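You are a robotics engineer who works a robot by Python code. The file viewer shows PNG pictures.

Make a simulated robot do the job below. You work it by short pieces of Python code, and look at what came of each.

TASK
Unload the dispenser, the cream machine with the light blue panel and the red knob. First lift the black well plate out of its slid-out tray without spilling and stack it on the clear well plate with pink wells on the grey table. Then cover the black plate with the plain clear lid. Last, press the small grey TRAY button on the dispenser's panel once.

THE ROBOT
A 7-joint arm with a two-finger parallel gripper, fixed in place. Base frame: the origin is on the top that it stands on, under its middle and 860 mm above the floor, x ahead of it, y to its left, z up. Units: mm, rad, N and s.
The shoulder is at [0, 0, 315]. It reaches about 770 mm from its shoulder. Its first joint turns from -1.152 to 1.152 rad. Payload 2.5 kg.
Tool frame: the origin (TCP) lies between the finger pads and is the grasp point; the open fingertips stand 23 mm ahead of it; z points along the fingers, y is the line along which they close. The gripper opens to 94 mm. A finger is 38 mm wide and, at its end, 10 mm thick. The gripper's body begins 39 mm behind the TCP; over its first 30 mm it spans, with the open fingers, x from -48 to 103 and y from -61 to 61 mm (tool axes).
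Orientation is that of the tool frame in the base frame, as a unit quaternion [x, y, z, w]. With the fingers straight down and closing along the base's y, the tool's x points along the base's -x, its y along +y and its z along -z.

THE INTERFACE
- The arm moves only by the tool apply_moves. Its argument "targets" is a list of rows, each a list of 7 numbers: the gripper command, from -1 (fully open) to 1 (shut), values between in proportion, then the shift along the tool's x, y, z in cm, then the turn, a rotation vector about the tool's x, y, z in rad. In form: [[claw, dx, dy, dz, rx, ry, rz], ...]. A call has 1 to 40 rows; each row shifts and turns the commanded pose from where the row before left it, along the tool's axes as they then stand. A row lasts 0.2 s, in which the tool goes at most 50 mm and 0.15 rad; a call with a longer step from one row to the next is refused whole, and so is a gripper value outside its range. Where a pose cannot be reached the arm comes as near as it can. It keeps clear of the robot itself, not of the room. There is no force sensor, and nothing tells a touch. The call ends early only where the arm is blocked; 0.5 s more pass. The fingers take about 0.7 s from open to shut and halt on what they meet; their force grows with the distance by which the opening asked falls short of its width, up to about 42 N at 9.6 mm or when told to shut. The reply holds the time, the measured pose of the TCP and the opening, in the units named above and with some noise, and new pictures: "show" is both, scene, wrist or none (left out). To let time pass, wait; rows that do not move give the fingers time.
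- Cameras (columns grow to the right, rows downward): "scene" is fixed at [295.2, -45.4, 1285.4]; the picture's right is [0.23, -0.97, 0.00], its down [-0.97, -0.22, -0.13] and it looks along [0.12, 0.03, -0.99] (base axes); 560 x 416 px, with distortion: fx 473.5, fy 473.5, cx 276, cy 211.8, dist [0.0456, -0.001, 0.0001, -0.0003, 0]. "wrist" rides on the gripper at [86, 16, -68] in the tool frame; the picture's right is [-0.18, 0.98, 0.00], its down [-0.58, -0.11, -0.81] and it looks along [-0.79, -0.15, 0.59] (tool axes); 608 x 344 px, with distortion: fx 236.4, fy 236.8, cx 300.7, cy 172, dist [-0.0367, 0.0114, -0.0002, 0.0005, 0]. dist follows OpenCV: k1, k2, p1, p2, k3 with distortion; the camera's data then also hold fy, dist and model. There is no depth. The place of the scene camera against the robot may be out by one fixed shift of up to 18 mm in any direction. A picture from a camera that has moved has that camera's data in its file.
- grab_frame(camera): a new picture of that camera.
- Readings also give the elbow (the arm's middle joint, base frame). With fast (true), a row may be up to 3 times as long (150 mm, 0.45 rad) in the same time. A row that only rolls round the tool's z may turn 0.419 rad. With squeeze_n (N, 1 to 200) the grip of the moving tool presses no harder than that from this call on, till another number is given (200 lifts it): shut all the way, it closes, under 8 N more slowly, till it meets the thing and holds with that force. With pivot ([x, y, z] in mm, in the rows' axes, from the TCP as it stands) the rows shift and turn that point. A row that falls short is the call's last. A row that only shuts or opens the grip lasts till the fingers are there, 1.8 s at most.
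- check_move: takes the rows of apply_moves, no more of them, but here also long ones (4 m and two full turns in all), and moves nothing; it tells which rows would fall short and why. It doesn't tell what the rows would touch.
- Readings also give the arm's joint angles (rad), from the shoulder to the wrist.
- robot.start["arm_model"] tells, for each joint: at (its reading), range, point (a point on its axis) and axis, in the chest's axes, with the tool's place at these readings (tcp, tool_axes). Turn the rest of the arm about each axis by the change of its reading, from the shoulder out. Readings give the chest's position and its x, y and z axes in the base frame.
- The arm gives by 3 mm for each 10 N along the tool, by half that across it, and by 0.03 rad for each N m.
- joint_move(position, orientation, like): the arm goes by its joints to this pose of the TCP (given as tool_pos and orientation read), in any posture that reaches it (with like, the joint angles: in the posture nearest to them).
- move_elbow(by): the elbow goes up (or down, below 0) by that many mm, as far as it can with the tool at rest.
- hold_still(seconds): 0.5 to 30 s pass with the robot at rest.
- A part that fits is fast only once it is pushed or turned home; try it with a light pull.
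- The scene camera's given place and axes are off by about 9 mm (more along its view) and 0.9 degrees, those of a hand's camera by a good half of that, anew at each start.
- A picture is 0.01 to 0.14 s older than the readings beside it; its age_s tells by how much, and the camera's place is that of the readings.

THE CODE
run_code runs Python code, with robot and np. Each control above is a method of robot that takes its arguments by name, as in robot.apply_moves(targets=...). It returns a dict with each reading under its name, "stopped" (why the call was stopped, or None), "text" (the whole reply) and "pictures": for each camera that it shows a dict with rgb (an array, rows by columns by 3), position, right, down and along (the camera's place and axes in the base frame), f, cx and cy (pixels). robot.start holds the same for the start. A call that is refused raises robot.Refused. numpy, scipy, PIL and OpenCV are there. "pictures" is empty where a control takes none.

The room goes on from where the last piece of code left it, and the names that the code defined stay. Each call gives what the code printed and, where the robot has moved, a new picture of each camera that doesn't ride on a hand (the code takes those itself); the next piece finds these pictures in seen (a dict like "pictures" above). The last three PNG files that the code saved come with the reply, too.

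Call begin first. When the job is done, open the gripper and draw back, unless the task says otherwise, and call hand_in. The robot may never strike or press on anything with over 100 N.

Request:
begin()

```text
The code runs in /workdir/runs/start0.
t: 0.0
tool_pos: [212.2, -265.8, 544.7]
orientation: [0.0, 1.0, 0.001, -0.001]
grip_width: 94.1
joint angles: [0.862, 0.101, -0.044, 1.204, 0.005, 1.836, -0.904]
elbow: [35.5, -42.8, 610.1]
chest position: [0.0, 0.3, 314.6]
chest axes: [[1.0, 0.0, 0.0], [0.0, 1.0, 0.0], [0.0, 0.0, 1.0]]
at 0 s; pictures: scene
```

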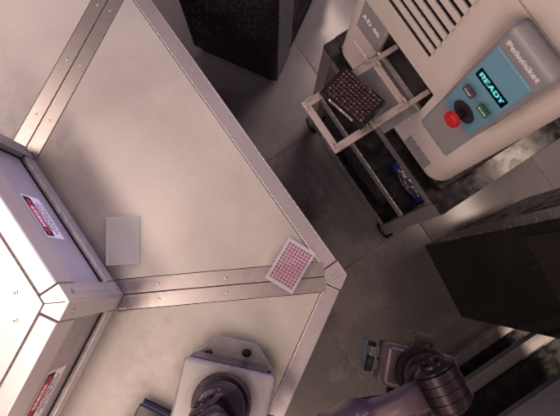

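```python
import cv2, json
from PIL import Image
print(robot.start.keys())
for k,v in robot.start.items():
    if k!='pictures': print(k, v)
for k,p in robot.start['pictures'].items():
    print(k,{a:b for a,b in p.items() if a!='rgb'})
def save(img,name,scale=1,box=None):
    if box is not None:
        x0,y0,x1,y1=box; img=img[y0:y1,x0:x1]
    img=cv2.resize(np.ascontiguousarray(img),None,fx=scale,fy=scale,interpolation=cv2.INTER_CUBIC)
    Image.fromarray(img).save(name)
s=robot.grab_frame(camera='scene'); print(s.keys())
w=robot.grab_frame(camera='wrist')
print(w['text'])
save(s['pictures']['scene']['rgb'],'s.png',2.5)
save(w['pictures']['wrist']['rgb'],'w.png',2)
print({a:b for a,b in w['pictures']['wrist'].items() if a!='rgb'})
```

```text
dict_keys(['stopped', 'text', 't', 'tool_pos', 'orientation', 'grip_width', 'joint angles', 'elbow', 'chest position', 'chest axes', 'pictures', 'arm_model'])
stopped None
text t: 0.0
tool_pos: [212.2, -265.8, 544.7]
orientation: [0.0, 1.0, 0.001, -0.001]
grip_width: 94.1
joint angles: [0.862, 0.101, -0.044, 1.204, 0.005, 1.836, -0.904]
elbow: [35.5, -42.8, 610.1]
chest position: [0.0, 0.3, 314.6]
chest axes: [[1.0, 0.0, 0.0], [0.0, 1.0, 0.0], [0.0, 0.0, 1.0]]
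t 0.0
tool_pos [212.2, -265.8, 544.7]
orientation [0.0, 1.0, 0.001, -0.001]
grip_width 94.1
joint angles [0.862, 0.101, -0.044, 1.204, 0.005, 1.836, -0.904]
elbow [35.5, -42.8, 610.1]
chest position [0.0, 0.3, 314.6]
chest axes [[1.0, 0.0, 0.0], [0.0, 1.0, 0.0], [0.0, 0.0, 1.0]]
arm_model {'at': [0.86219, 0.10088, -0.04294, 1.20393, 0.00436, 1.83696, -0.90391], 'range': [[-1.11701, 1.11701], [-1.46608, 2.05949], [-2.56563, 2.56563], [0.03491, 2.56563], [-2.86234, 2.86234], [-2.00713, 2.00713], [-3.00197, 3.00197]], 'point': [[0.0, 0.0, -115.0], [0.0, 0.0, 0.0], [5.9, -6.9, 89.6], [36.5, -44.4, 295.7], [89.4, -111.4, 347.4], [211.2, -266.1, 401.0], [211.2, -266.1, 337.0]], 'axis': [[0.0, 0.0, -1.0], [0.7593, 0.6507, 0.0], [0.0656, -0.0765, 0.9949], [0.7865, 0.6176, -0.0043], [0.5968, -0.7581, 0.2629], [0.7857, 0.6186, 0.0], [-0.0001, 0.0, -1.0]], 'slides': [False, False, False, False, False, False, False], 'tcp': [211.2, -266.1, 230.0], 'tool_axes': [[-1.0, 0.0, 0.0001], [0.0, 1.0, 0.0], [-0.0001, 0.0, -1.0]]}
scene {'position': array([ 295.2,  -45.4, 1285.4]), 'right': array([ 0.2256, -0.9742,  0.    ]), 'down': array([-0.9662, -0.2238, -0.128 ]), 'along': array([ 0.1247,  0.0289, -0.9918]), 'f': 473.5, 'cx': 276.0, 'cy': 211.8, 'fy': 473.5, 'dist': array([ 0.0456, -0.001 ,  0.0001, -0.0003,  0.    ]), 'model': 'radial', 'age_s': 0.051}
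wrist {'position': array([ 125.9, -249.9,  613.1]), 'right': array([ 1.834e-01,  9.830e-01, -5.000e-04]), 'down': array([ 0.5817, -0.1081,  0.8063]), 'along': array([ 0.7925, -0.1482, -0.5916]), 'f': 236.4, 'cx': 300.7, 'cy': 172.0, 'fy': 236.8, 'dist': array([-0.0367,  0.0114, -0.0002,  0.0005,  0.    ]), 'model': 'radial', 'age_s': 0.048}
dict_keys(['stopped', 'text', 'taken', 'pictures'])
taken
{'position': array([ 125.9, -249.9,  613.1]), 'right': array([ 1.834e-01,  9.830e-01, -5.000e-04]), 'down': array([ 0.5817, -0.1081,  0.8063]), 'along': array([ 0.7925, -0.1482, -0.5916]), 'f': 236.4, 'cx': 300.7, 'cy': 172.0, 'fy': 236.8, 'dist': array([-0.0367,  0.0114, -0.0002,  0.0005,  0.    ]), 'model': 'radial', 'age_s': 0.048}
at 0 s; pictures: s.png, w.png
```

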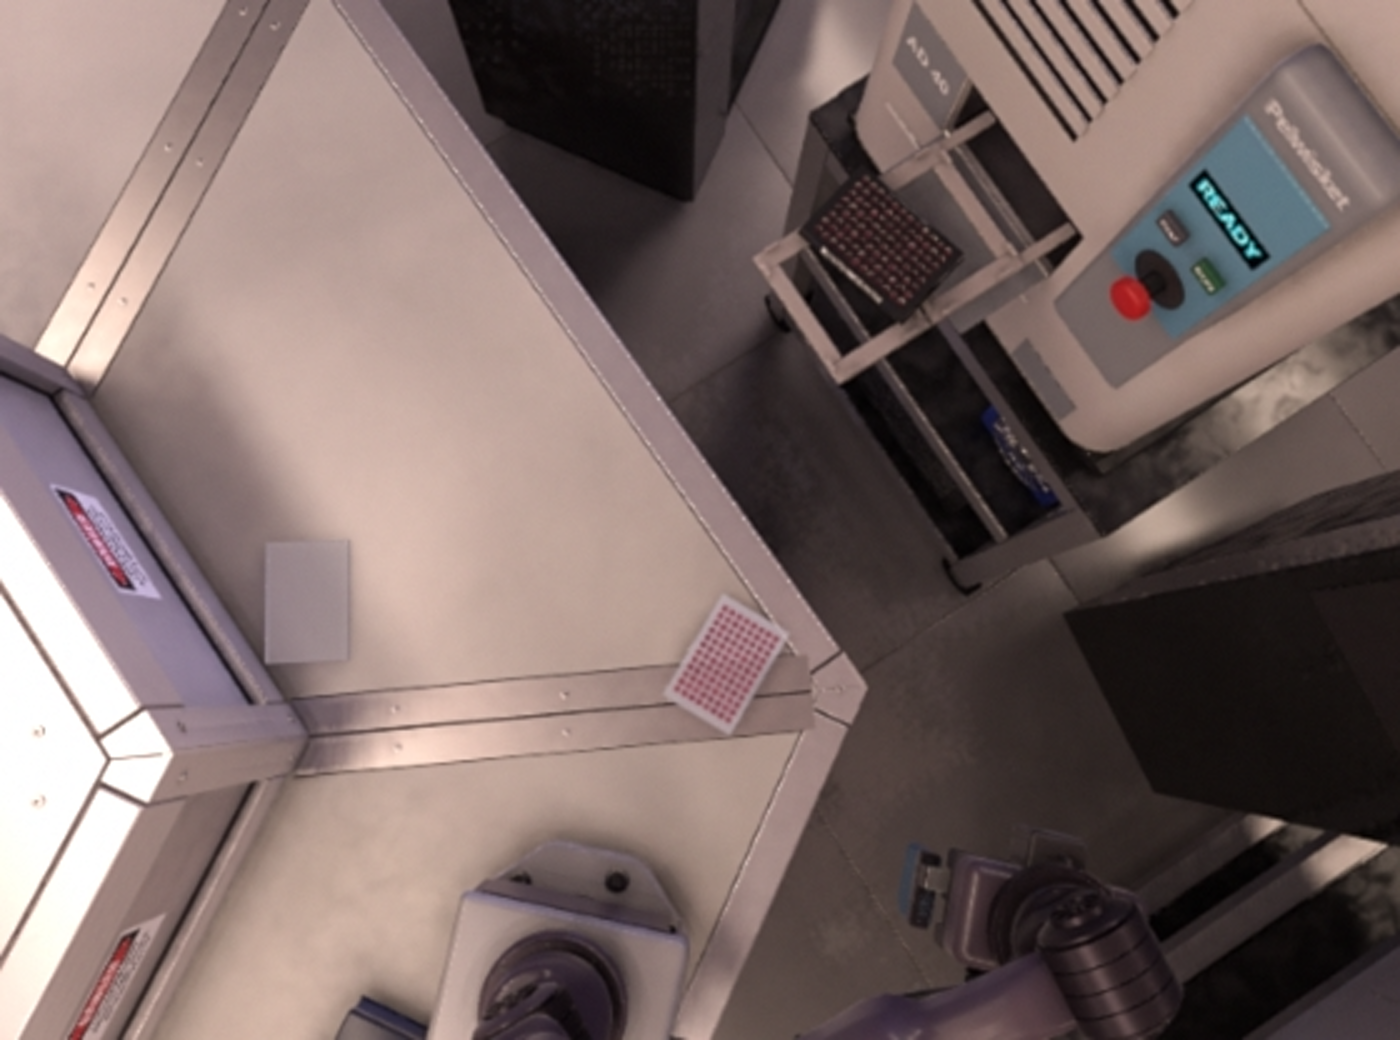

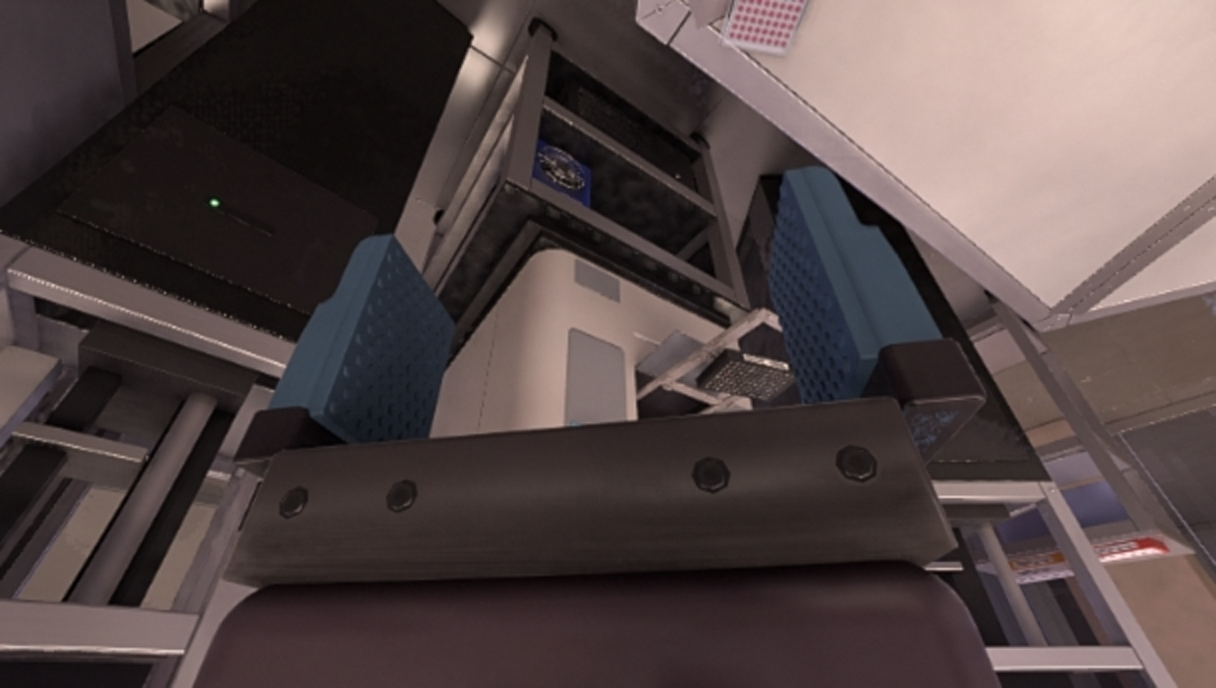

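```python
from scipy.spatial.transform import Rotation as Rot
np.set_printoptions(precision=2,suppress=True,linewidth=150)
def Kof(p): return np.array([[p['f'],0,p['cx']],[0,p.get('fy',p['f']),p['cy']],[0,0,1.]])
def Rof(p): return np.array([p['right'],p['down'],p['along']]).T
def ray(p,uv):
    n=cv2.undistortPoints(np.array([[uv]],float),Kof(p),np.array(p['dist']))[0,0]
    d=Rof(p)@np.array([n[0],n[1],1]); return np.array(p['position']),d/np.linalg.norm(d)
def onz(p,uv,z):
    o,d=ray(p,uv); return o+d*(z-o[2])/d[2]
def proj(p,X):
    X=np.atleast_2d(np.array(X,float)); c=(X-p['position'])@Rof(p)
    return cv2.projectPoints(c,np.zeros(3),np.zeros(3),Kof(p),np.array(p['dist']))[0][:,0]
def tri(obs):
    A=np.zeros((3,3));b=np.zeros(3)
    for p,uv in obs:
        o,d=ray(p,uv);M=np.eye(3)-np.outer(d,d);A+=M;b+=M@o
    X=np.linalg.solve(A,b)
    return X,[np.round(proj(p,X)[0]-uv,1) for p,uv in obs]
S0=s['pictures']['scene'];W0=w['pictures']['wrist']
def f(uv,k): return ((uv[0]+.5)/k-.5,(uv[1]+.5)/k-.5)
for uv in [(724,594),(789,634),(729,737),(664,695)]: print('pink',onz(S0,f(uv,2.5),14))
for uv in [(265,542),(349,540),(349,660),(265,663)]: print('lid',onz(S0,f(uv,2.5),8))
print('tray corner',tri([(S0,f((755,260),2.5)),(W0,f((790,322),2))]))
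print('tray corner',tri([(S0,f((838,380),2.5)),(W0,f((765,310),2))]))
print('black',tri([(S0,f((882,240),2.5)),(W0,f((750,378),2))]))
print('pink',tri([(S0,f((724,594),2.5)),(W0,f((784,55),2))]))
print('pink',tri([(S0,f((789,634),2.5)),(W0,f((722,42),2))]))
save(S0['rgb'],'s.png',6,(290,30,530,180))
```

```text
pink [395.79 -58.78  14.  ]
pink [ 369.72 -136.05   14.  ]
pink [249.41 -97.52  14.  ]
pink [276.64 -20.5   14.  ]
lid [339.62 436.89   8.  ]
lid [361.99 349.83   8.  ]
lid [237.34 315.87   8.  ]
lid [214.54 401.55   8.  ]
tray corner (array([727.93, -40.27, 149.47]), [array([11.5, -2. ]), array([ 9.3, -3.9])])
tray corner (array([ 596.42, -123.8 ,  232.16]), [array([ 4.5, -0.8]), array([ 3.9, -1.9])])
black (array([ 727.89, -135.34,  248.2 ]), [array([ 5. , -0.6]), array([ 3.7, -1.5])])
pink (array([404.6 , -68.3 ,  -8.14]), [array([ 3.9, -1.7]), array([ 4.2, -3.9])])
pink (array([ 375.88, -145.33,   -2.19]), [array([ 3.3, -1.2]), array([ 3.4, -3.2])])
at 0 s; pictures: s.png
```

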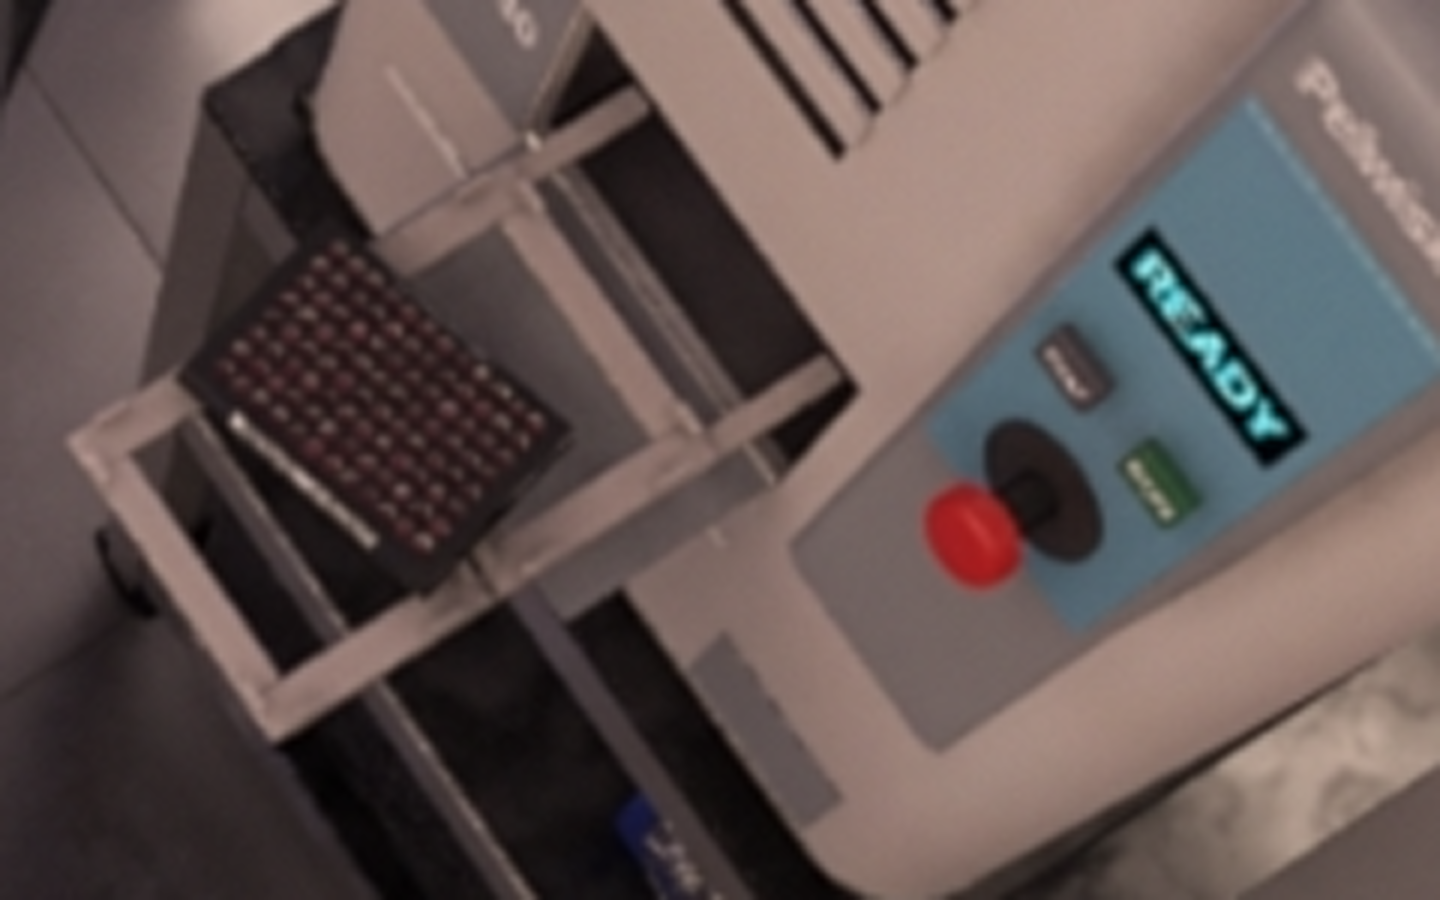

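```python
from scipy.spatial.transform import Slerp
ST={'p':np.array(robot.start['tool_pos']),'R':Rot.from_quat(robot.start['orientation']).as_matrix(),'g':-1.0,'last':robot.start}
RD=np.array([[-1,0,0],[0,1,0],[0,0,-1.]])
def Rz(d): return Rot.from_euler('z',d,degrees=True).as_matrix()
def Ry(d): return Rot.from_euler('y',d,degrees=True).as_matrix()
def Rx(d): return Rot.from_euler('x',d,degrees=True).as_matrix()
def ori(yaw=0,pitch=0,roll=0):
    # yaw about base z; pitch: tool z leans from down toward +x(yawed); roll about tool z
    return Rz(yaw)@Ry(-pitch)@RD@Rz(roll)
def rows_to(p0,R0,p1,R1,g,step=30,ast=0.1,ease=False):
    p1=np.array(p1,float)
    rv=Rot.from_matrix(R0.T@R1).as_rotvec()
    n=max(1,int(np.ceil(max(np.linalg.norm(p1-p0)/step,np.linalg.norm(rv)/ast))))
    if ease:
        n=max(2,int(np.ceil(n*1.57))); ts=(1-np.cos(np.linspace(0,np.pi,n+1)))/2
    else: ts=np.linspace(0,1,n+1)
    rows=[]
    for a,b in zip(ts[:-1],ts[1:]):
        Ra=R0@Rot.from_rotvec(rv*a).as_matrix()
        rows.append([float(g)]+list(map(float,Ra.T@(p1-p0)*(b-a)/10))+list(map(float,rv*(b-a))))
    return rows
def meas(r): return np.array(r['tool_pos']),Rot.from_quat(r['orientation']).as_matrix()
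def report(r):
    p,R=meas(r)
    print('t',r['t'],'pos',p,'err',p-ST['p'],'rot err deg',np.degrees(Rot.from_matrix(R@ST['R'].T).as_rotvec()),'grip',r['grip_width'],'q',r['joint angles'],'elb',r['elbow'],'stop',r['stopped'])
def go(p=None,R=None,g=None,step=30,ast=0.1,ease=False,quiet=False,**kw):
    p=ST['p'] if p is None else np.array(p,float); R=ST['R'] if R is None else R; g=ST['g'] if g is None else g
    rows=rows_to(ST['p'],ST['R'],p,R,g,step,ast,ease)
    for i in range(0,len(rows),40):
        r=robot.apply_moves(targets=rows[i:i+40],**kw)
        ST['last']=r
        if r['stopped']:
            print('STOPPED',r['text']); ST['p'],ST['R']=meas(r); ST['g']=g; return r
    ST['p'],ST['R'],ST['g']=p,R,g
    if not quiet: report(r)
    return r
def chk(p,R):
    r=robot.check_move(targets=rows_to(ST['p'],ST['R'],p,R,ST['g'],step=60,ast=0.2)); return r['text']
V={}
def snap(name,scale=2,show=True):
    r=robot.grab_frame(camera='wrist'); p=r['pictures']['wrist']; V[name]=p
    p['tp'],p['tR']=meas(ST['last'])
    if show: save(p['rgb'],name+'.png',scale)
    return p
V['w0']=W0; W0['tp'],W0['tR']=meas(robot.start)
print(chk([380,-200,480],ori(0,20)))
r=go([380,-200,480],ori(0,20)); print(r['text'])
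snap('a1')
r=go([400,0,450],ori(-20,20)); snap('a2')
```

```text
every row is in reach
t 1.9 pos [ 379.1 -201.6  480.3] err [-0.9 -1.6  0.3] rot err deg [ 0.04  0.3  -0.23] grip 94.1 q [0.644, 0.176, 0.098, 1.367, 0.168, 1.306, -0.567] elb [64.1, -47.6, 608.2] stop None
t: 1.9
tool_pos: [379.1, -201.6, 480.3]
orientation: [0.002, 0.985, 0.0, 0.171]
grip_width: 94.1
joint angles: [0.644, 0.176, 0.098, 1.367, 0.168, 1.306, -0.567]
elbow: [64.1, -47.6, 608.2]
joints allow a turn about the tool's z of: [3.665, -2.443]
chest position: [0.0, 0.3, 314.6]
chest axes: [[1.0, 0.0, 0.0], [0.0, 1.0, 0.0], [0.0, 0.0, 1.0]]
t 3.8 pos [399.   -2.2 449.6] err [-1.  -2.2 -0.4] rot err deg [-0.17  0.15 -0.15] grip 94.1 q [0.25, 0.058, 0.321, 1.618, -0.176, 1.155, 0.464] elb [44.1, -2.2, 612.5] stop None
at 4 s; pictures: scene, a1.png, a2.png
```

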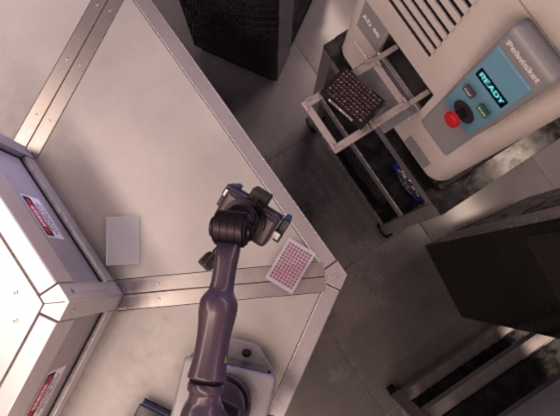

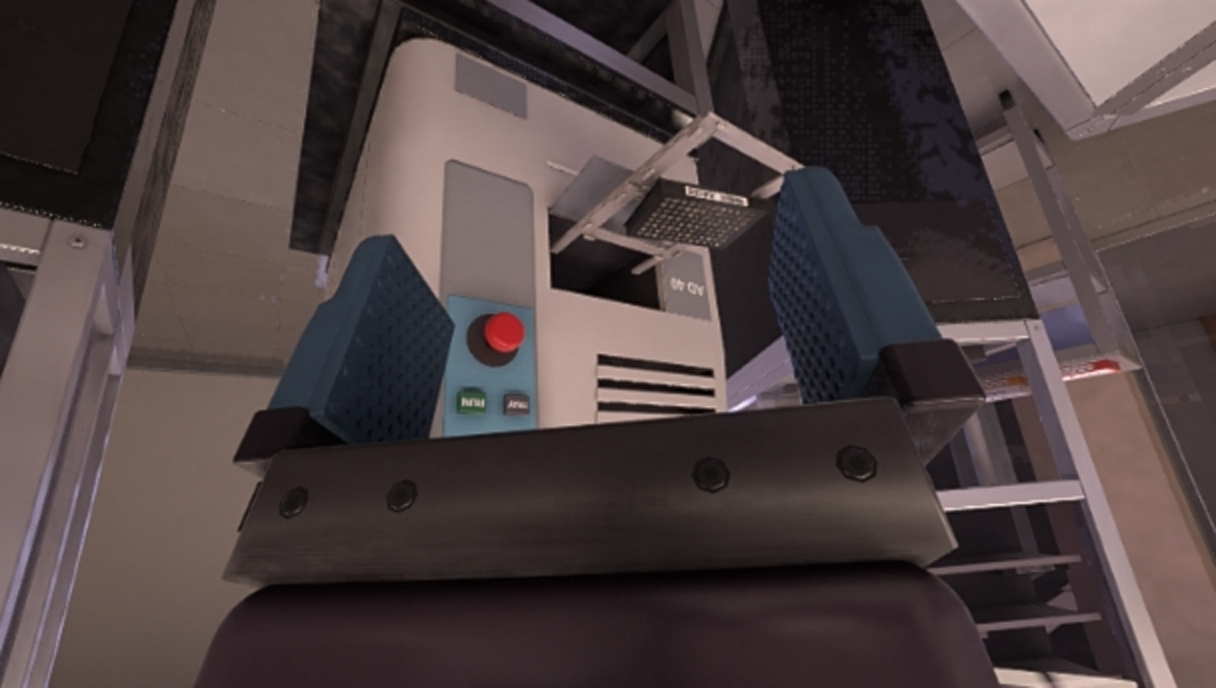

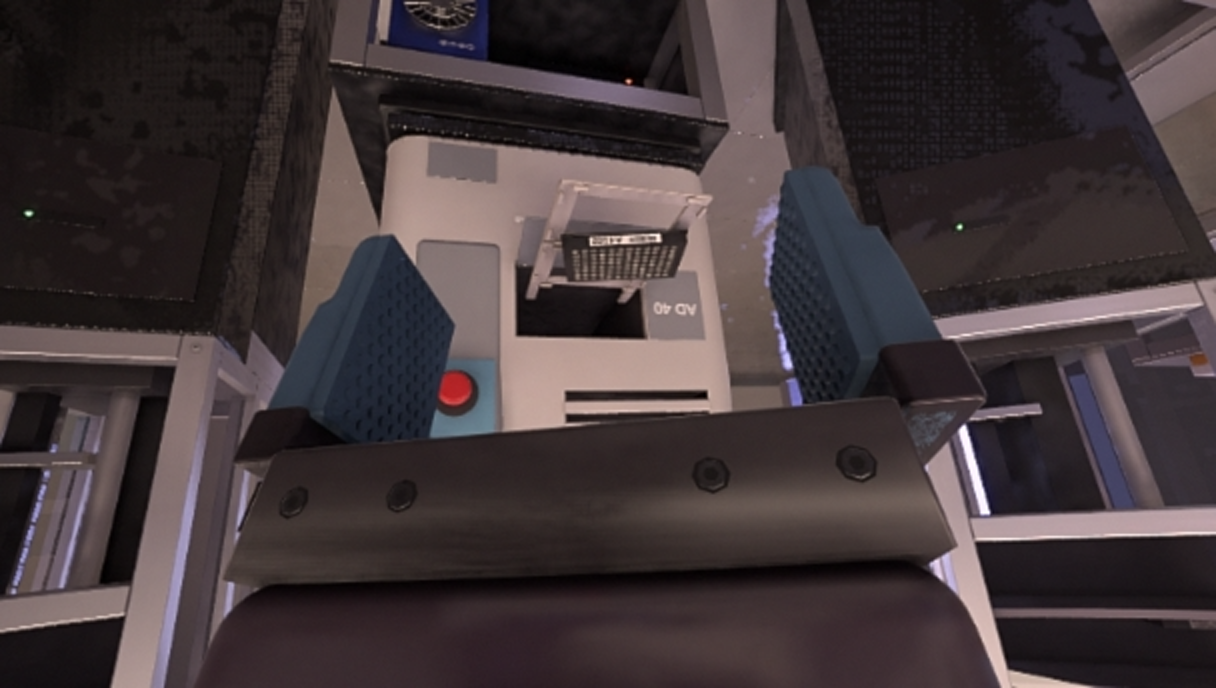

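```python
A1,A2=V['a1'],V['a2']
print('knob',tri([(A1,f((504,331),2)),(A2,f((455,387),2))]), tri([(A1,f((504,331),2)),(A2,f((455,387),2)),(S0,f((1130,298),2.5))]))
print('tray corner',tri([(A1,f((711,113),2)),(A2,f((561,181),2))]))
print('label',tri([(A1,f((686,189),2)),(A2,f((590,241),2))]),tri([(A1,f((747,202),2)),(A2,f((661,238),2))]))
print('button',tri([(A1,f((516,405),2)),(S0,f((1169,229),2.5))]))
save(A1['rgb'],'a1.png',8,(260,40,420,150))
save(A2['rgb'],'a2.png',8,(240,70,400,180))
```

```text
knob (array([ 666.67, -338.2 ,  371.84]), [array([0. , 0.1]), array([-0. , -0.1])]) (array([ 662.47, -327.03,  373.92]), [array([ 5. , -0.2]), array([ 2.2, -0.2]), array([5.3, 4.1])])
tray corner (array([ 587.29, -136.68,  241.42]), [array([-0. , -0.4]), array([0.1, 0.3])])
label (array([ 666.89, -158.31,  253.6 ]), [array([0. , 0.1]), array([-0. , -0.1])]) (array([703.84, -98.46, 253.89]), [array([-0. , -0.2]), array([0.1, 0.2])])
button (array([ 699.2 , -327.15,  433.97]), [array([ 6.2, -1.2]), array([5.9, 2.7])])
at 4 s; pictures: a1.png, a2.png
```

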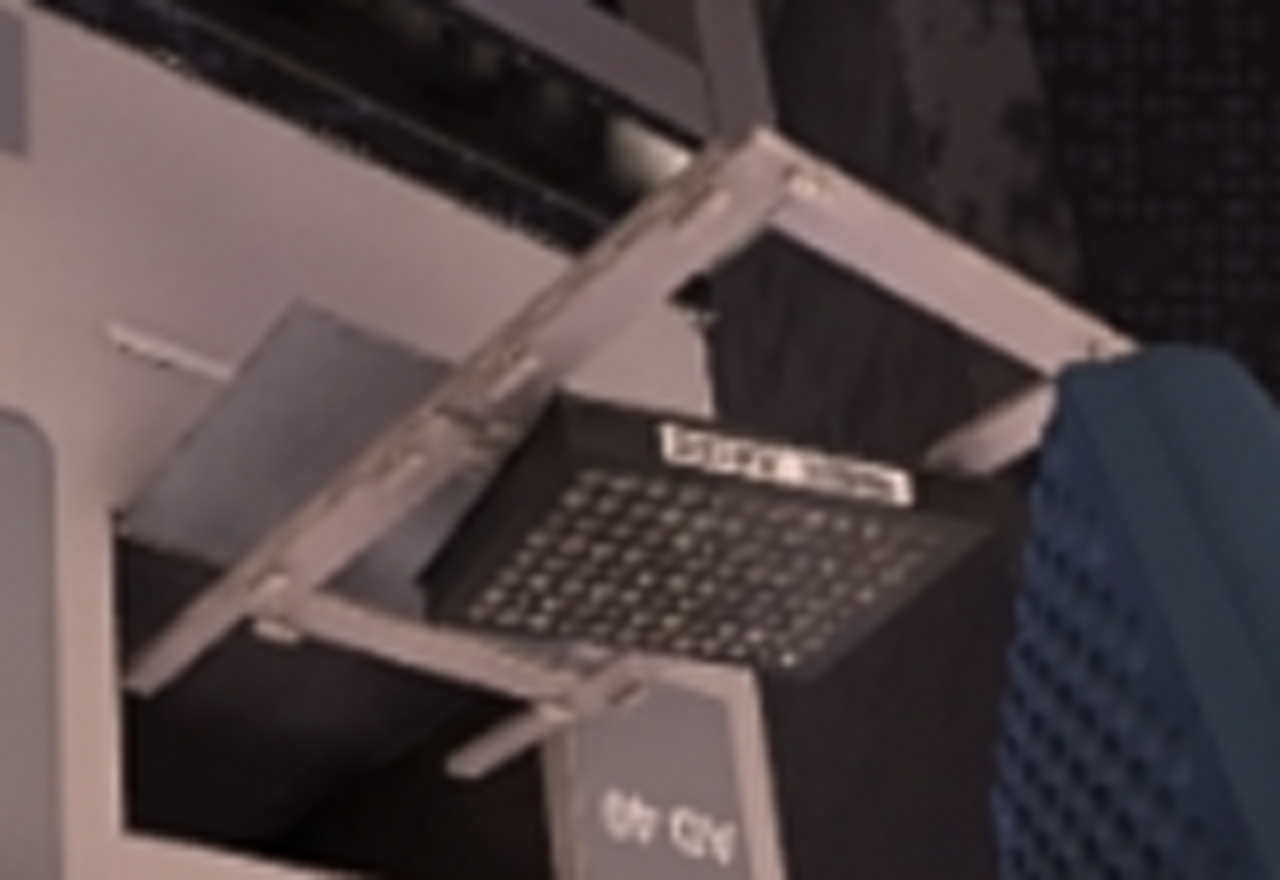

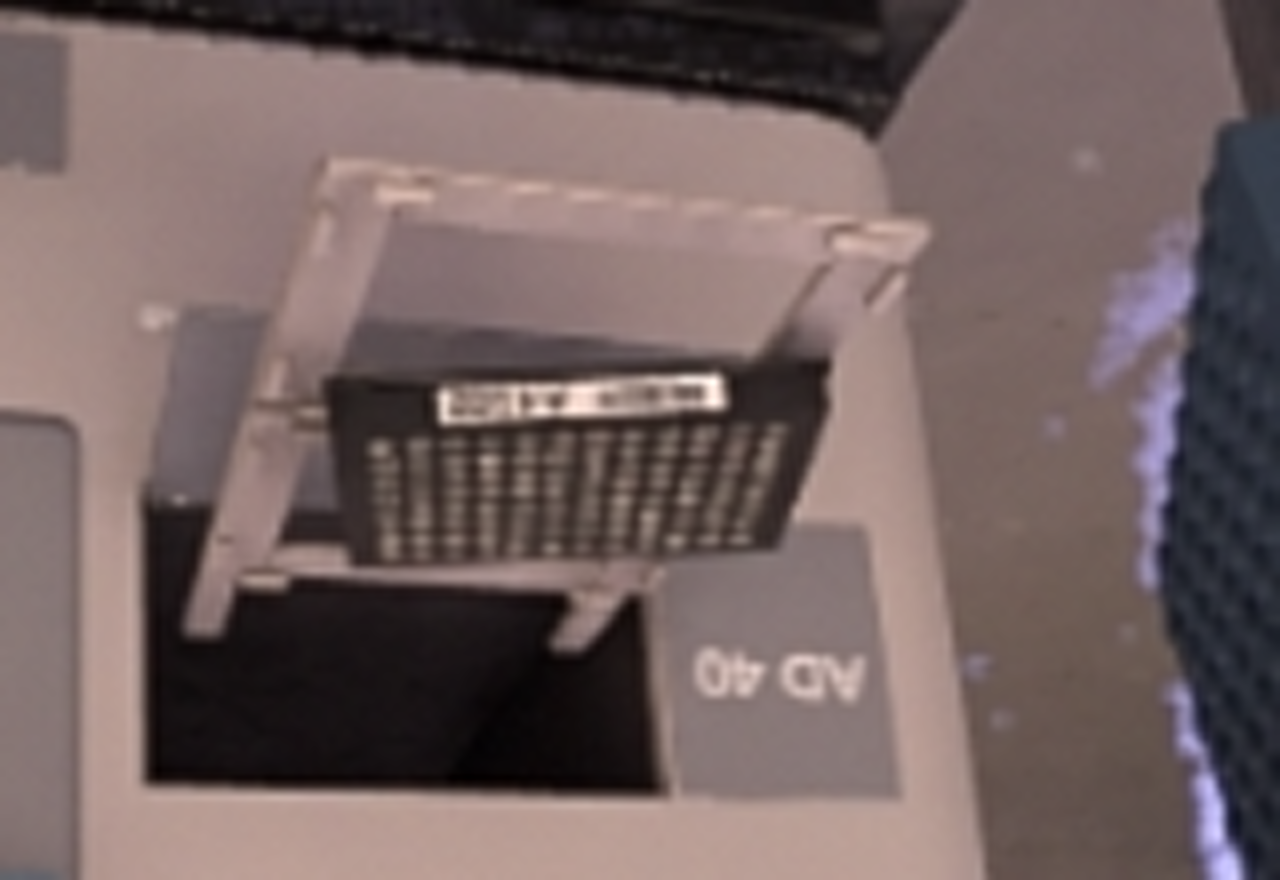

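```python
r=go([420,-80,470],ori(-15,30)); snap('a3',show=False)
for roll in (90,-90):
    print(roll,chk([420,-80,470],ori(-15,30,roll)))
print(r['text'])
```

```text
t 5.0 pos [420.4 -82.7 471.5] err [ 0.4 -2.7  1.5] rot err deg [ 0.16 -0.06  0.18] grip 94.1 q [0.379, 0.047, 0.209, 1.597, -0.065, 0.977, 0.11] elb [40.0, -10.9, 612.7] stop None
90 every row is in reach
-90 every row is in reach
t: 5.0
tool_pos: [420.4, -82.7, 471.5]
orientation: [0.125, 0.958, -0.032, 0.257]
grip_width: 94.1
joint angles: [0.379, 0.047, 0.209, 1.597, -0.065, 0.977, 0.11]
elbow: [40.0, -10.9, 612.7]
joints allow a turn about the tool's z of: [2.793, -3.142]
chest position: [0.0, 0.3, 314.6]
chest axes: [[1.0, 0.0, 0.0], [0.0, 1.0, 0.0], [0.0, 0.0, 1.0]]
at 5 s; pictures: scene
```

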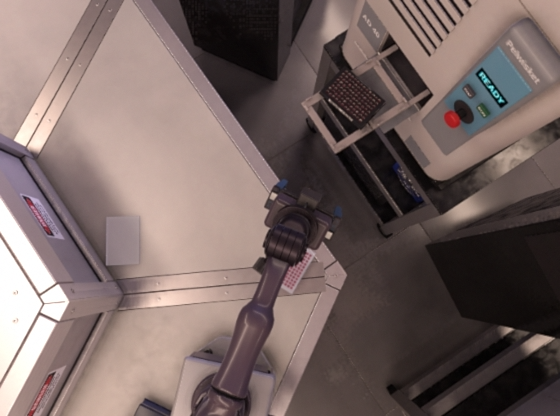

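```python
r=go([440,-80,450],ori(-15,45,-80),ast=0.14)
r=go([500,-90,420],ori(-15,80,-165),ast=0.14); snap('b1')
print(r['text'])
```

```text
t 7.6 pos [438.3 -79.  450.5] err [-1.7  1.   0.5] rot err deg [-0.34  0.05  0.11] grip 94.1 q [0.367, 0.002, 0.22, 1.806, -0.162, 0.559, -1.182] elb [28.9, -2.7, 614.8] stop None
t 10.4 pos [499.8 -89.7 420.2] err [-0.2  0.3  0.2] rot err deg [-0.01  0.17 -0.11] grip 94.1 q [0.346, 0.188, 0.232, 2.019, -2.806, 0.482, -0.054] elb [82.8, -21.6, 603.5] stop None
t: 10.4
tool_pos: [499.8, -89.7, 420.2]
orientation: [0.741, -0.199, 0.642, 0.001]
grip_width: 94.1
joint angles: [0.346, 0.188, 0.232, 2.019, -2.806, 0.482, -0.054]
elbow: [82.8, -21.6, 603.5]
joints allow a turn about the tool's z of: [3.491, -2.967]
chest position: [0.0, 0.3, 314.6]
chest axes: [[1.0, 0.0, 0.0], [0.0, 1.0, 0.0], [0.0, 0.0, 1.0]]
at 10 s; pictures: scene, b1.png
```

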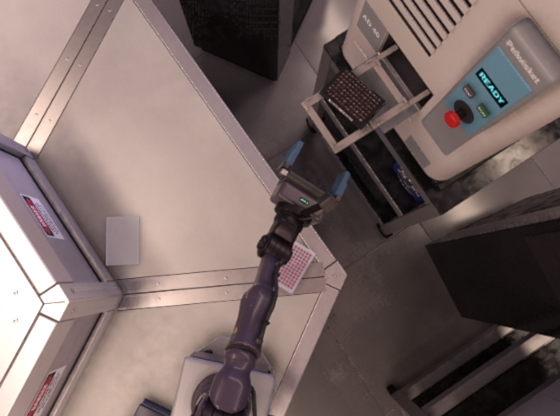

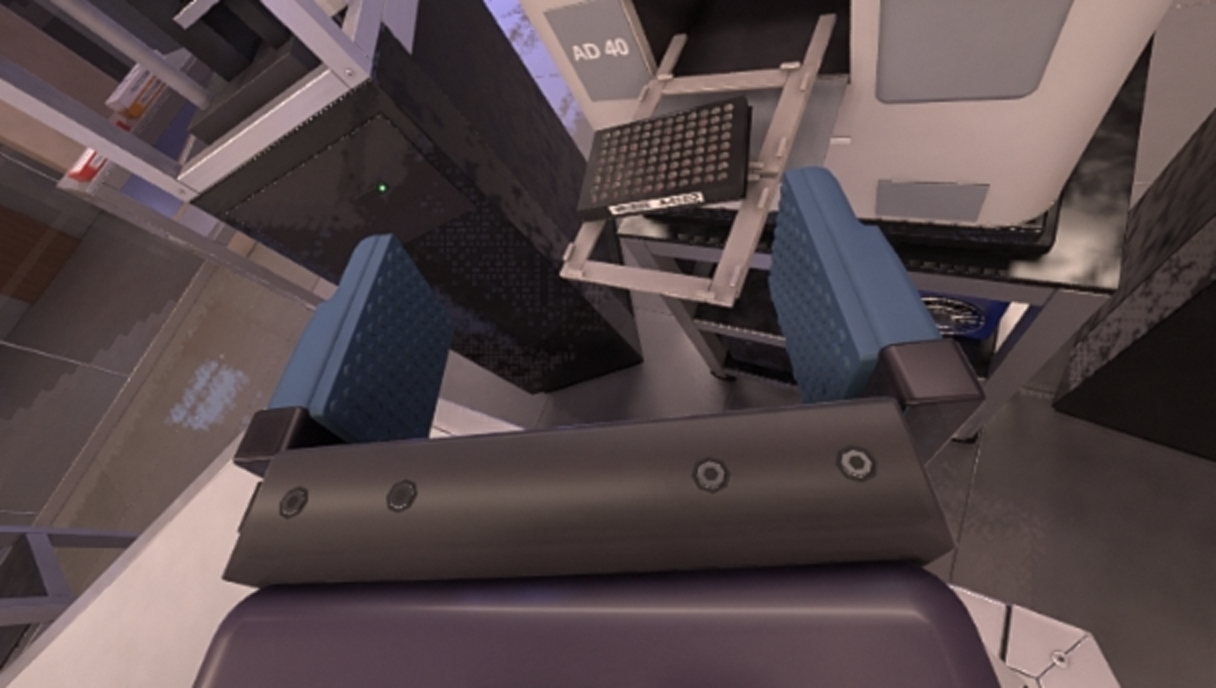

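```python
r=go([650,-130,370],ori(-20,80,-180)); snap('b2')
r=go([640,-200,370],ori(0,85,-180)); snap('b3')
r=go([670,-70,350],ori(-35,85,-180)); snap('b4')
```

```text
t 12.1 pos [ 648.6 -130.7  371.2] err [-1.4 -0.7  1.2] rot err deg [-0.04 -0.11  0.14] grip 94.1 q [0.199, 0.73, 0.082, 1.346, -2.557, 0.4, -0.567] elb [216.9, -40.0, 521.9] stop None
t 13.6 pos [ 638.4 -203.4  369.9] err [-1.6 -3.4 -0.1] rot err deg [-0.08 -0.38  0.08] grip 94.1 q [1.033, 1.244, 1.349, 1.274, -2.878, 0.183, -1.438] elb [168.3, -230.4, 407.6] stop None
t 15.4 pos [670.3 -69.9 351.1] err [0.3 0.1 1.1] rot err deg [-0.04 -0.22 -0.21] grip 94.1 q [0.468, 1.199, 1.14, 1.148, -2.616, 1.15, -1.381] elb [265.2, -107.8, 414.9] stop None
at 15 s; pictures: scene, b2.png, b3.png, b4.png
```

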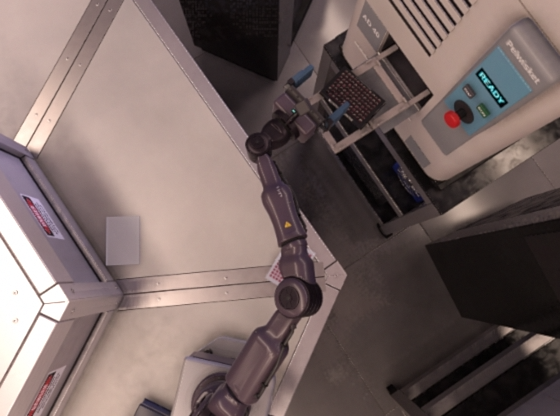

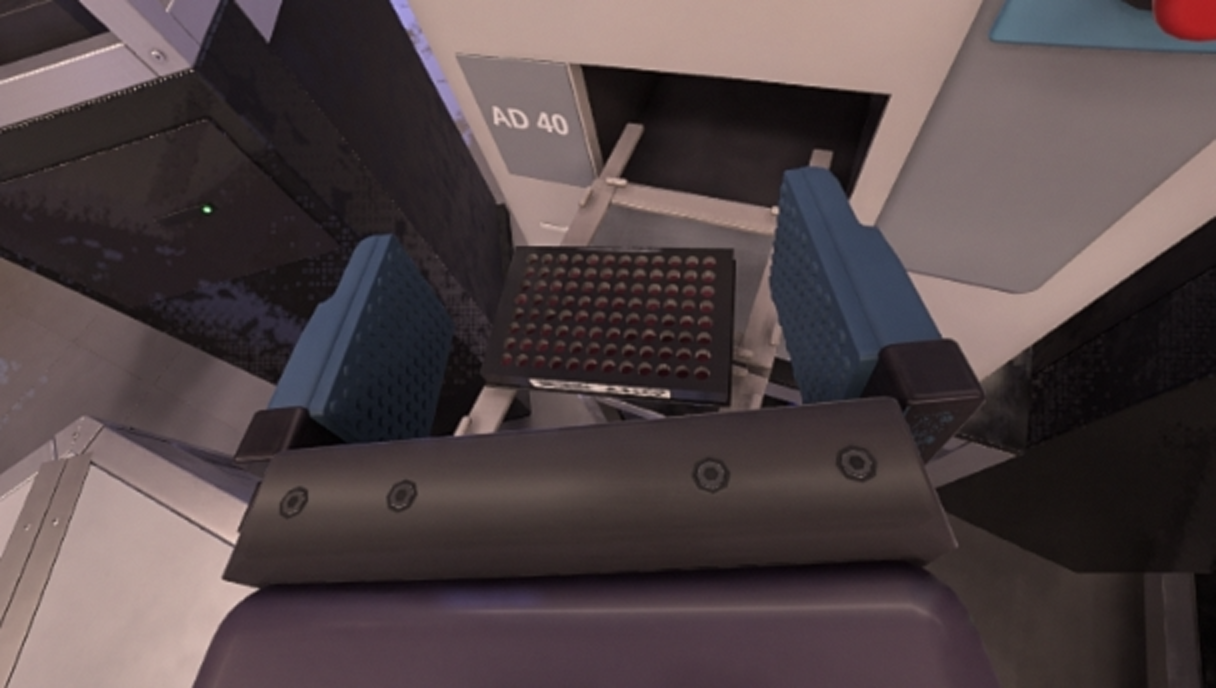

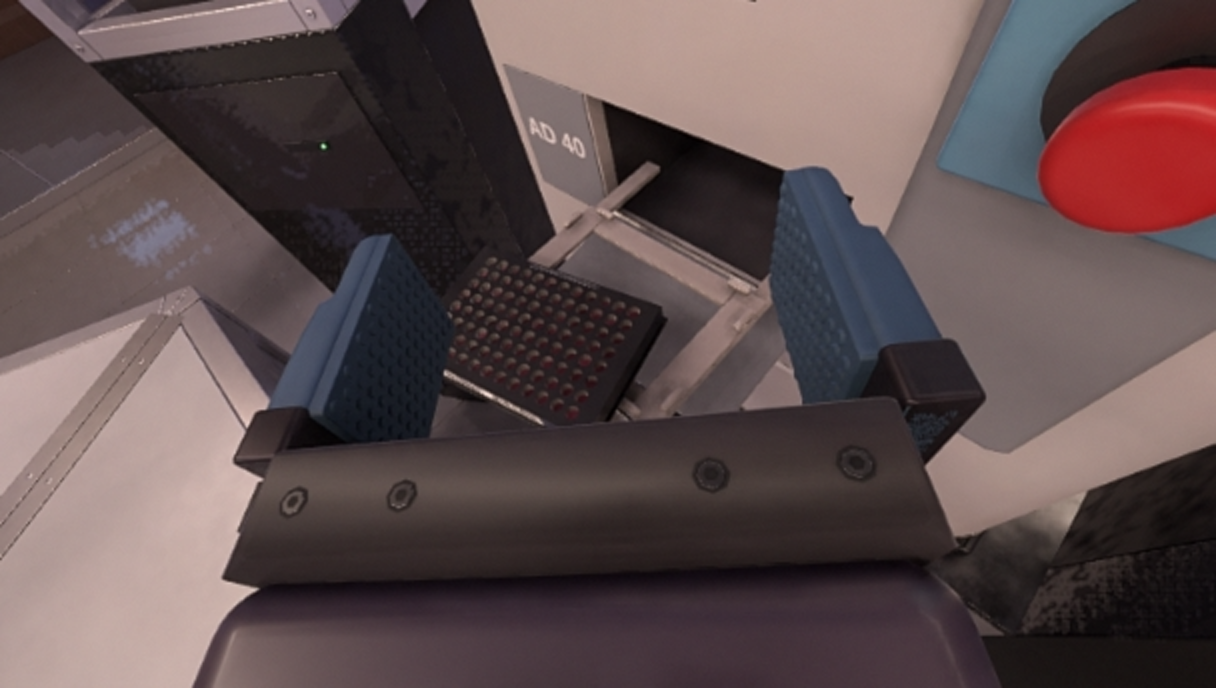

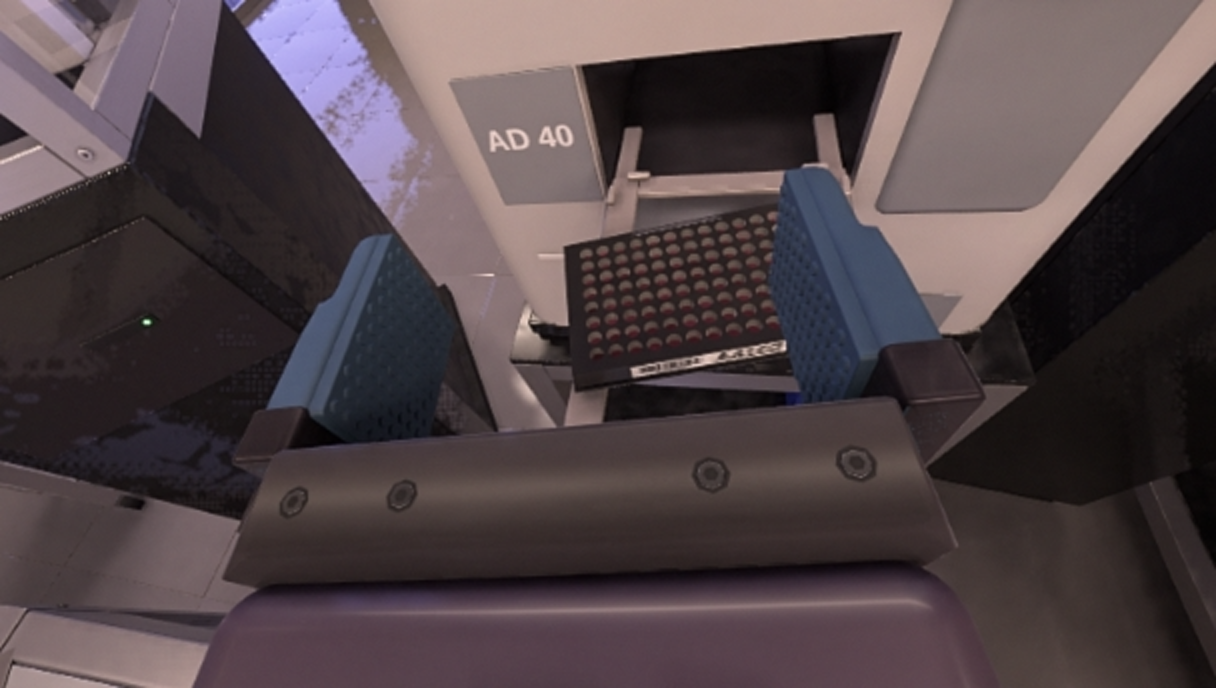

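```python
def crop(p,name,box,k=6,gamma=0.7,marks=None,lines=None):
    x0,y0,x1,y1=box
    img=(255*(p['rgb'][y0:y1,x0:x1]/255.)**gamma).astype(np.uint8)
    img=cv2.resize(img,None,fx=k,fy=k,interpolation=cv2.INTER_CUBIC)
    st=10 if k>=5 else 20
    for x in range((x0//st+1)*st,x1,st):
        u=int((x-x0+.5)*k-.5); cv2.line(img,(u,0),(u,8),(255,255,0),1); cv2.putText(img,str(x),(u-12,20),0,0.35,(255,255,0),1)
    for y in range((y0//st+1)*st,y1,st):
        v=int((y-y0+.5)*k-.5); cv2.line(img,(0,v),(8,v),(255,255,0),1); cv2.putText(img,str(y),(10,v+4),0,0.35,(255,255,0),1)
    T=lambda uv:(int(round((uv[0]-x0+.5)*k-.5)),int(round((uv[1]-y0+.5)*k-.5)))
    if marks is not None:
        for uv in marks:
            if np.all(np.abs(uv)<5000): cv2.drawMarker(img,T(uv),(0,255,0),cv2.MARKER_CROSS,7,1)
    if lines is not None:
        for L in lines:
            for a,b in zip(L[:-1],L[1:]):
                if np.all(np.abs(a)<5000) and np.all(np.abs(b)<5000): cv2.line(img,T(a),T(b),(0,255,0),1)
    Image.fromarray(img).save(name+'.png')
def c2(uv,box,k): return (box[0]+(uv[0]+.5)/k-.5,box[1]+(uv[1]+.5)/k-.5)
crop(V['b2'],'c1',(220,20,460,225),5)
crop(V['b3'],'c2',(210,20,450,225),5)
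crop(V['b4'],'c3',(220,10,460,215),5)
```

```text
at 15 s; pictures: c1.png, c2.png, c3.png
```

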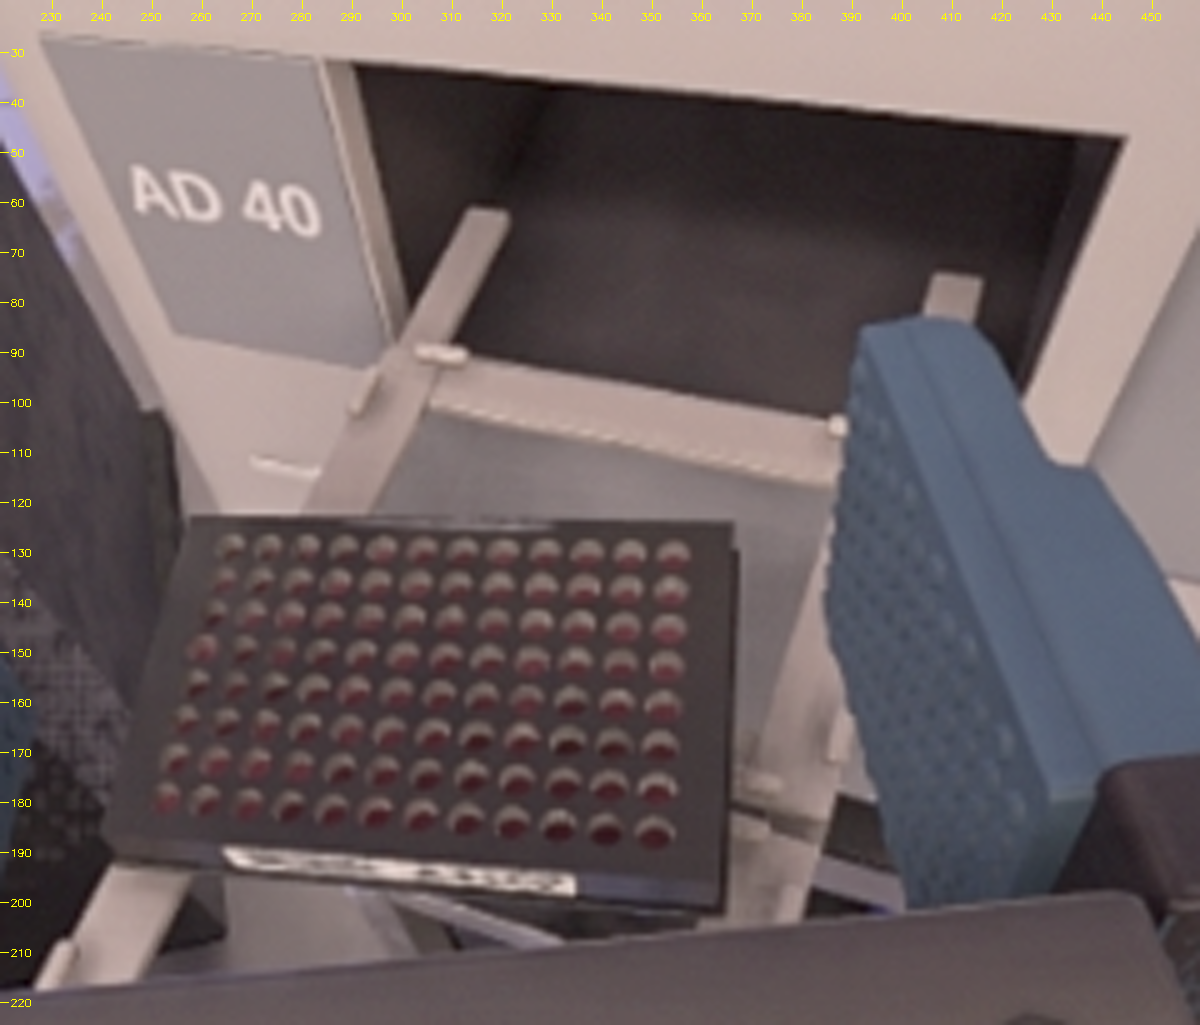

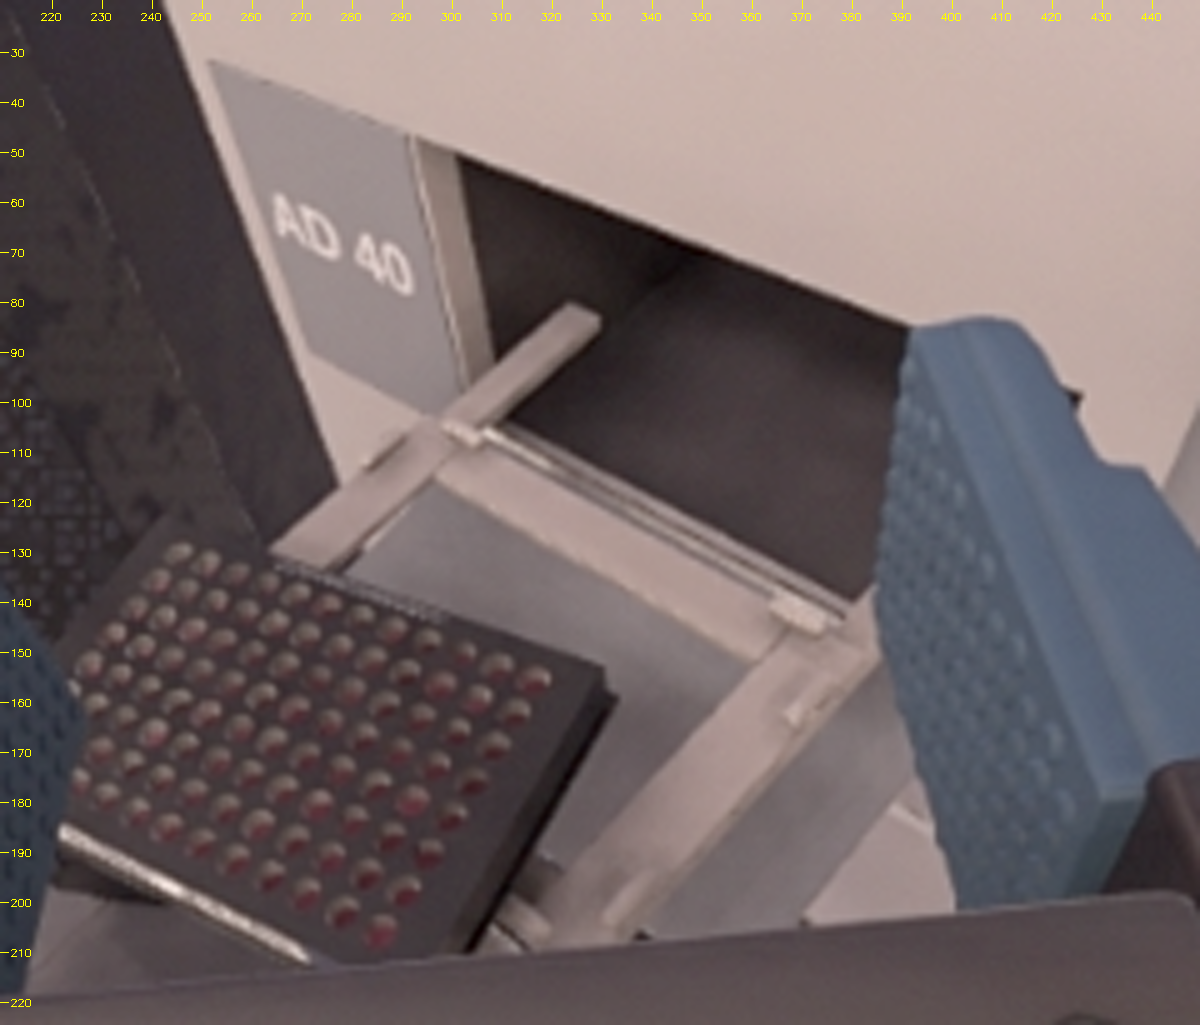

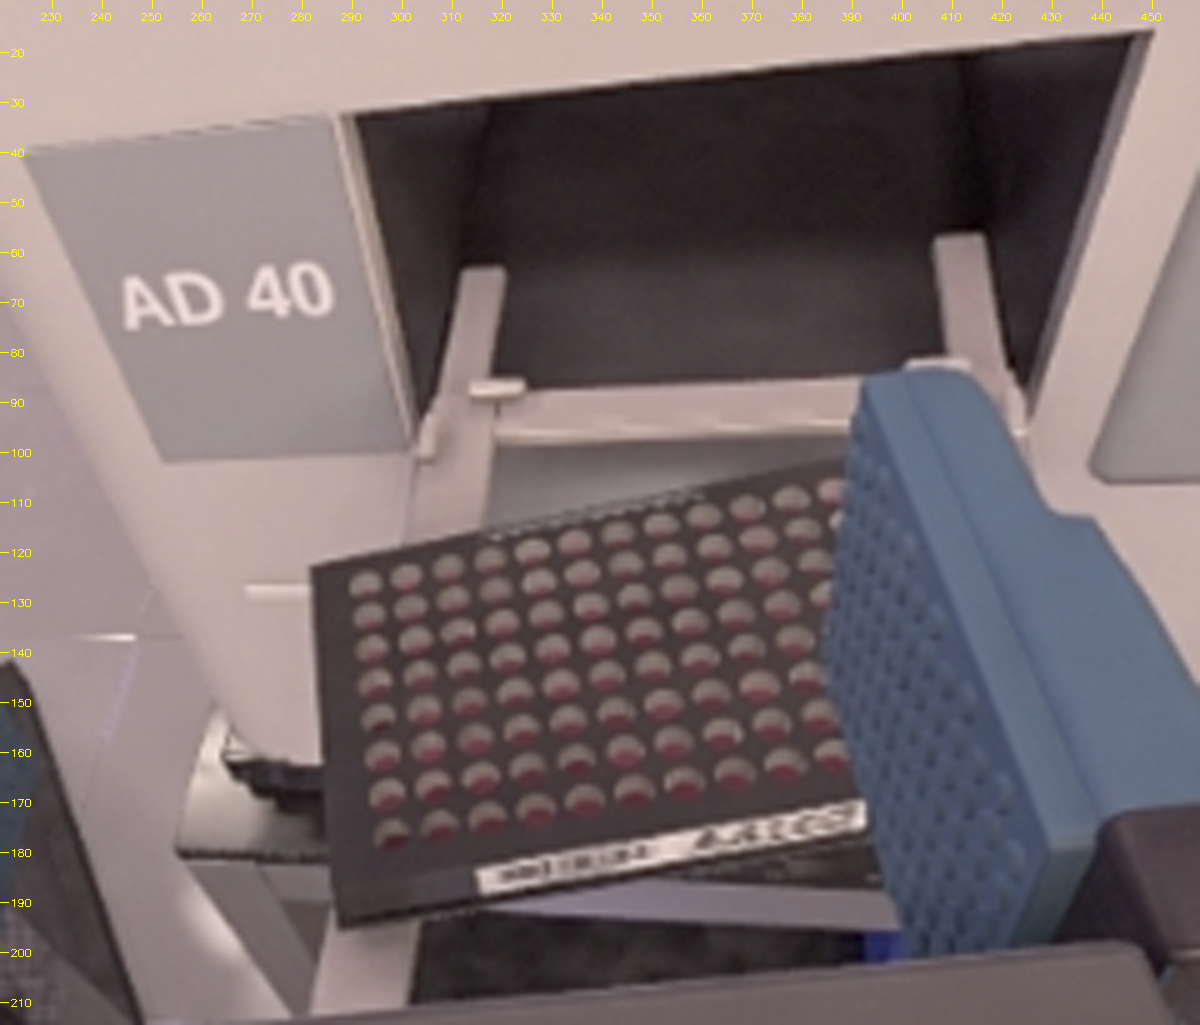

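```python
crop(V['a1'],'c1',(200,20,440,225),5)
crop(V['a2'],'c2',(180,30,420,225),5)
crop(V['b1'],'c3',(260,0,500,170),5)
```

```text
at 15 s; pictures: c1.png, c2.png, c3.png
```

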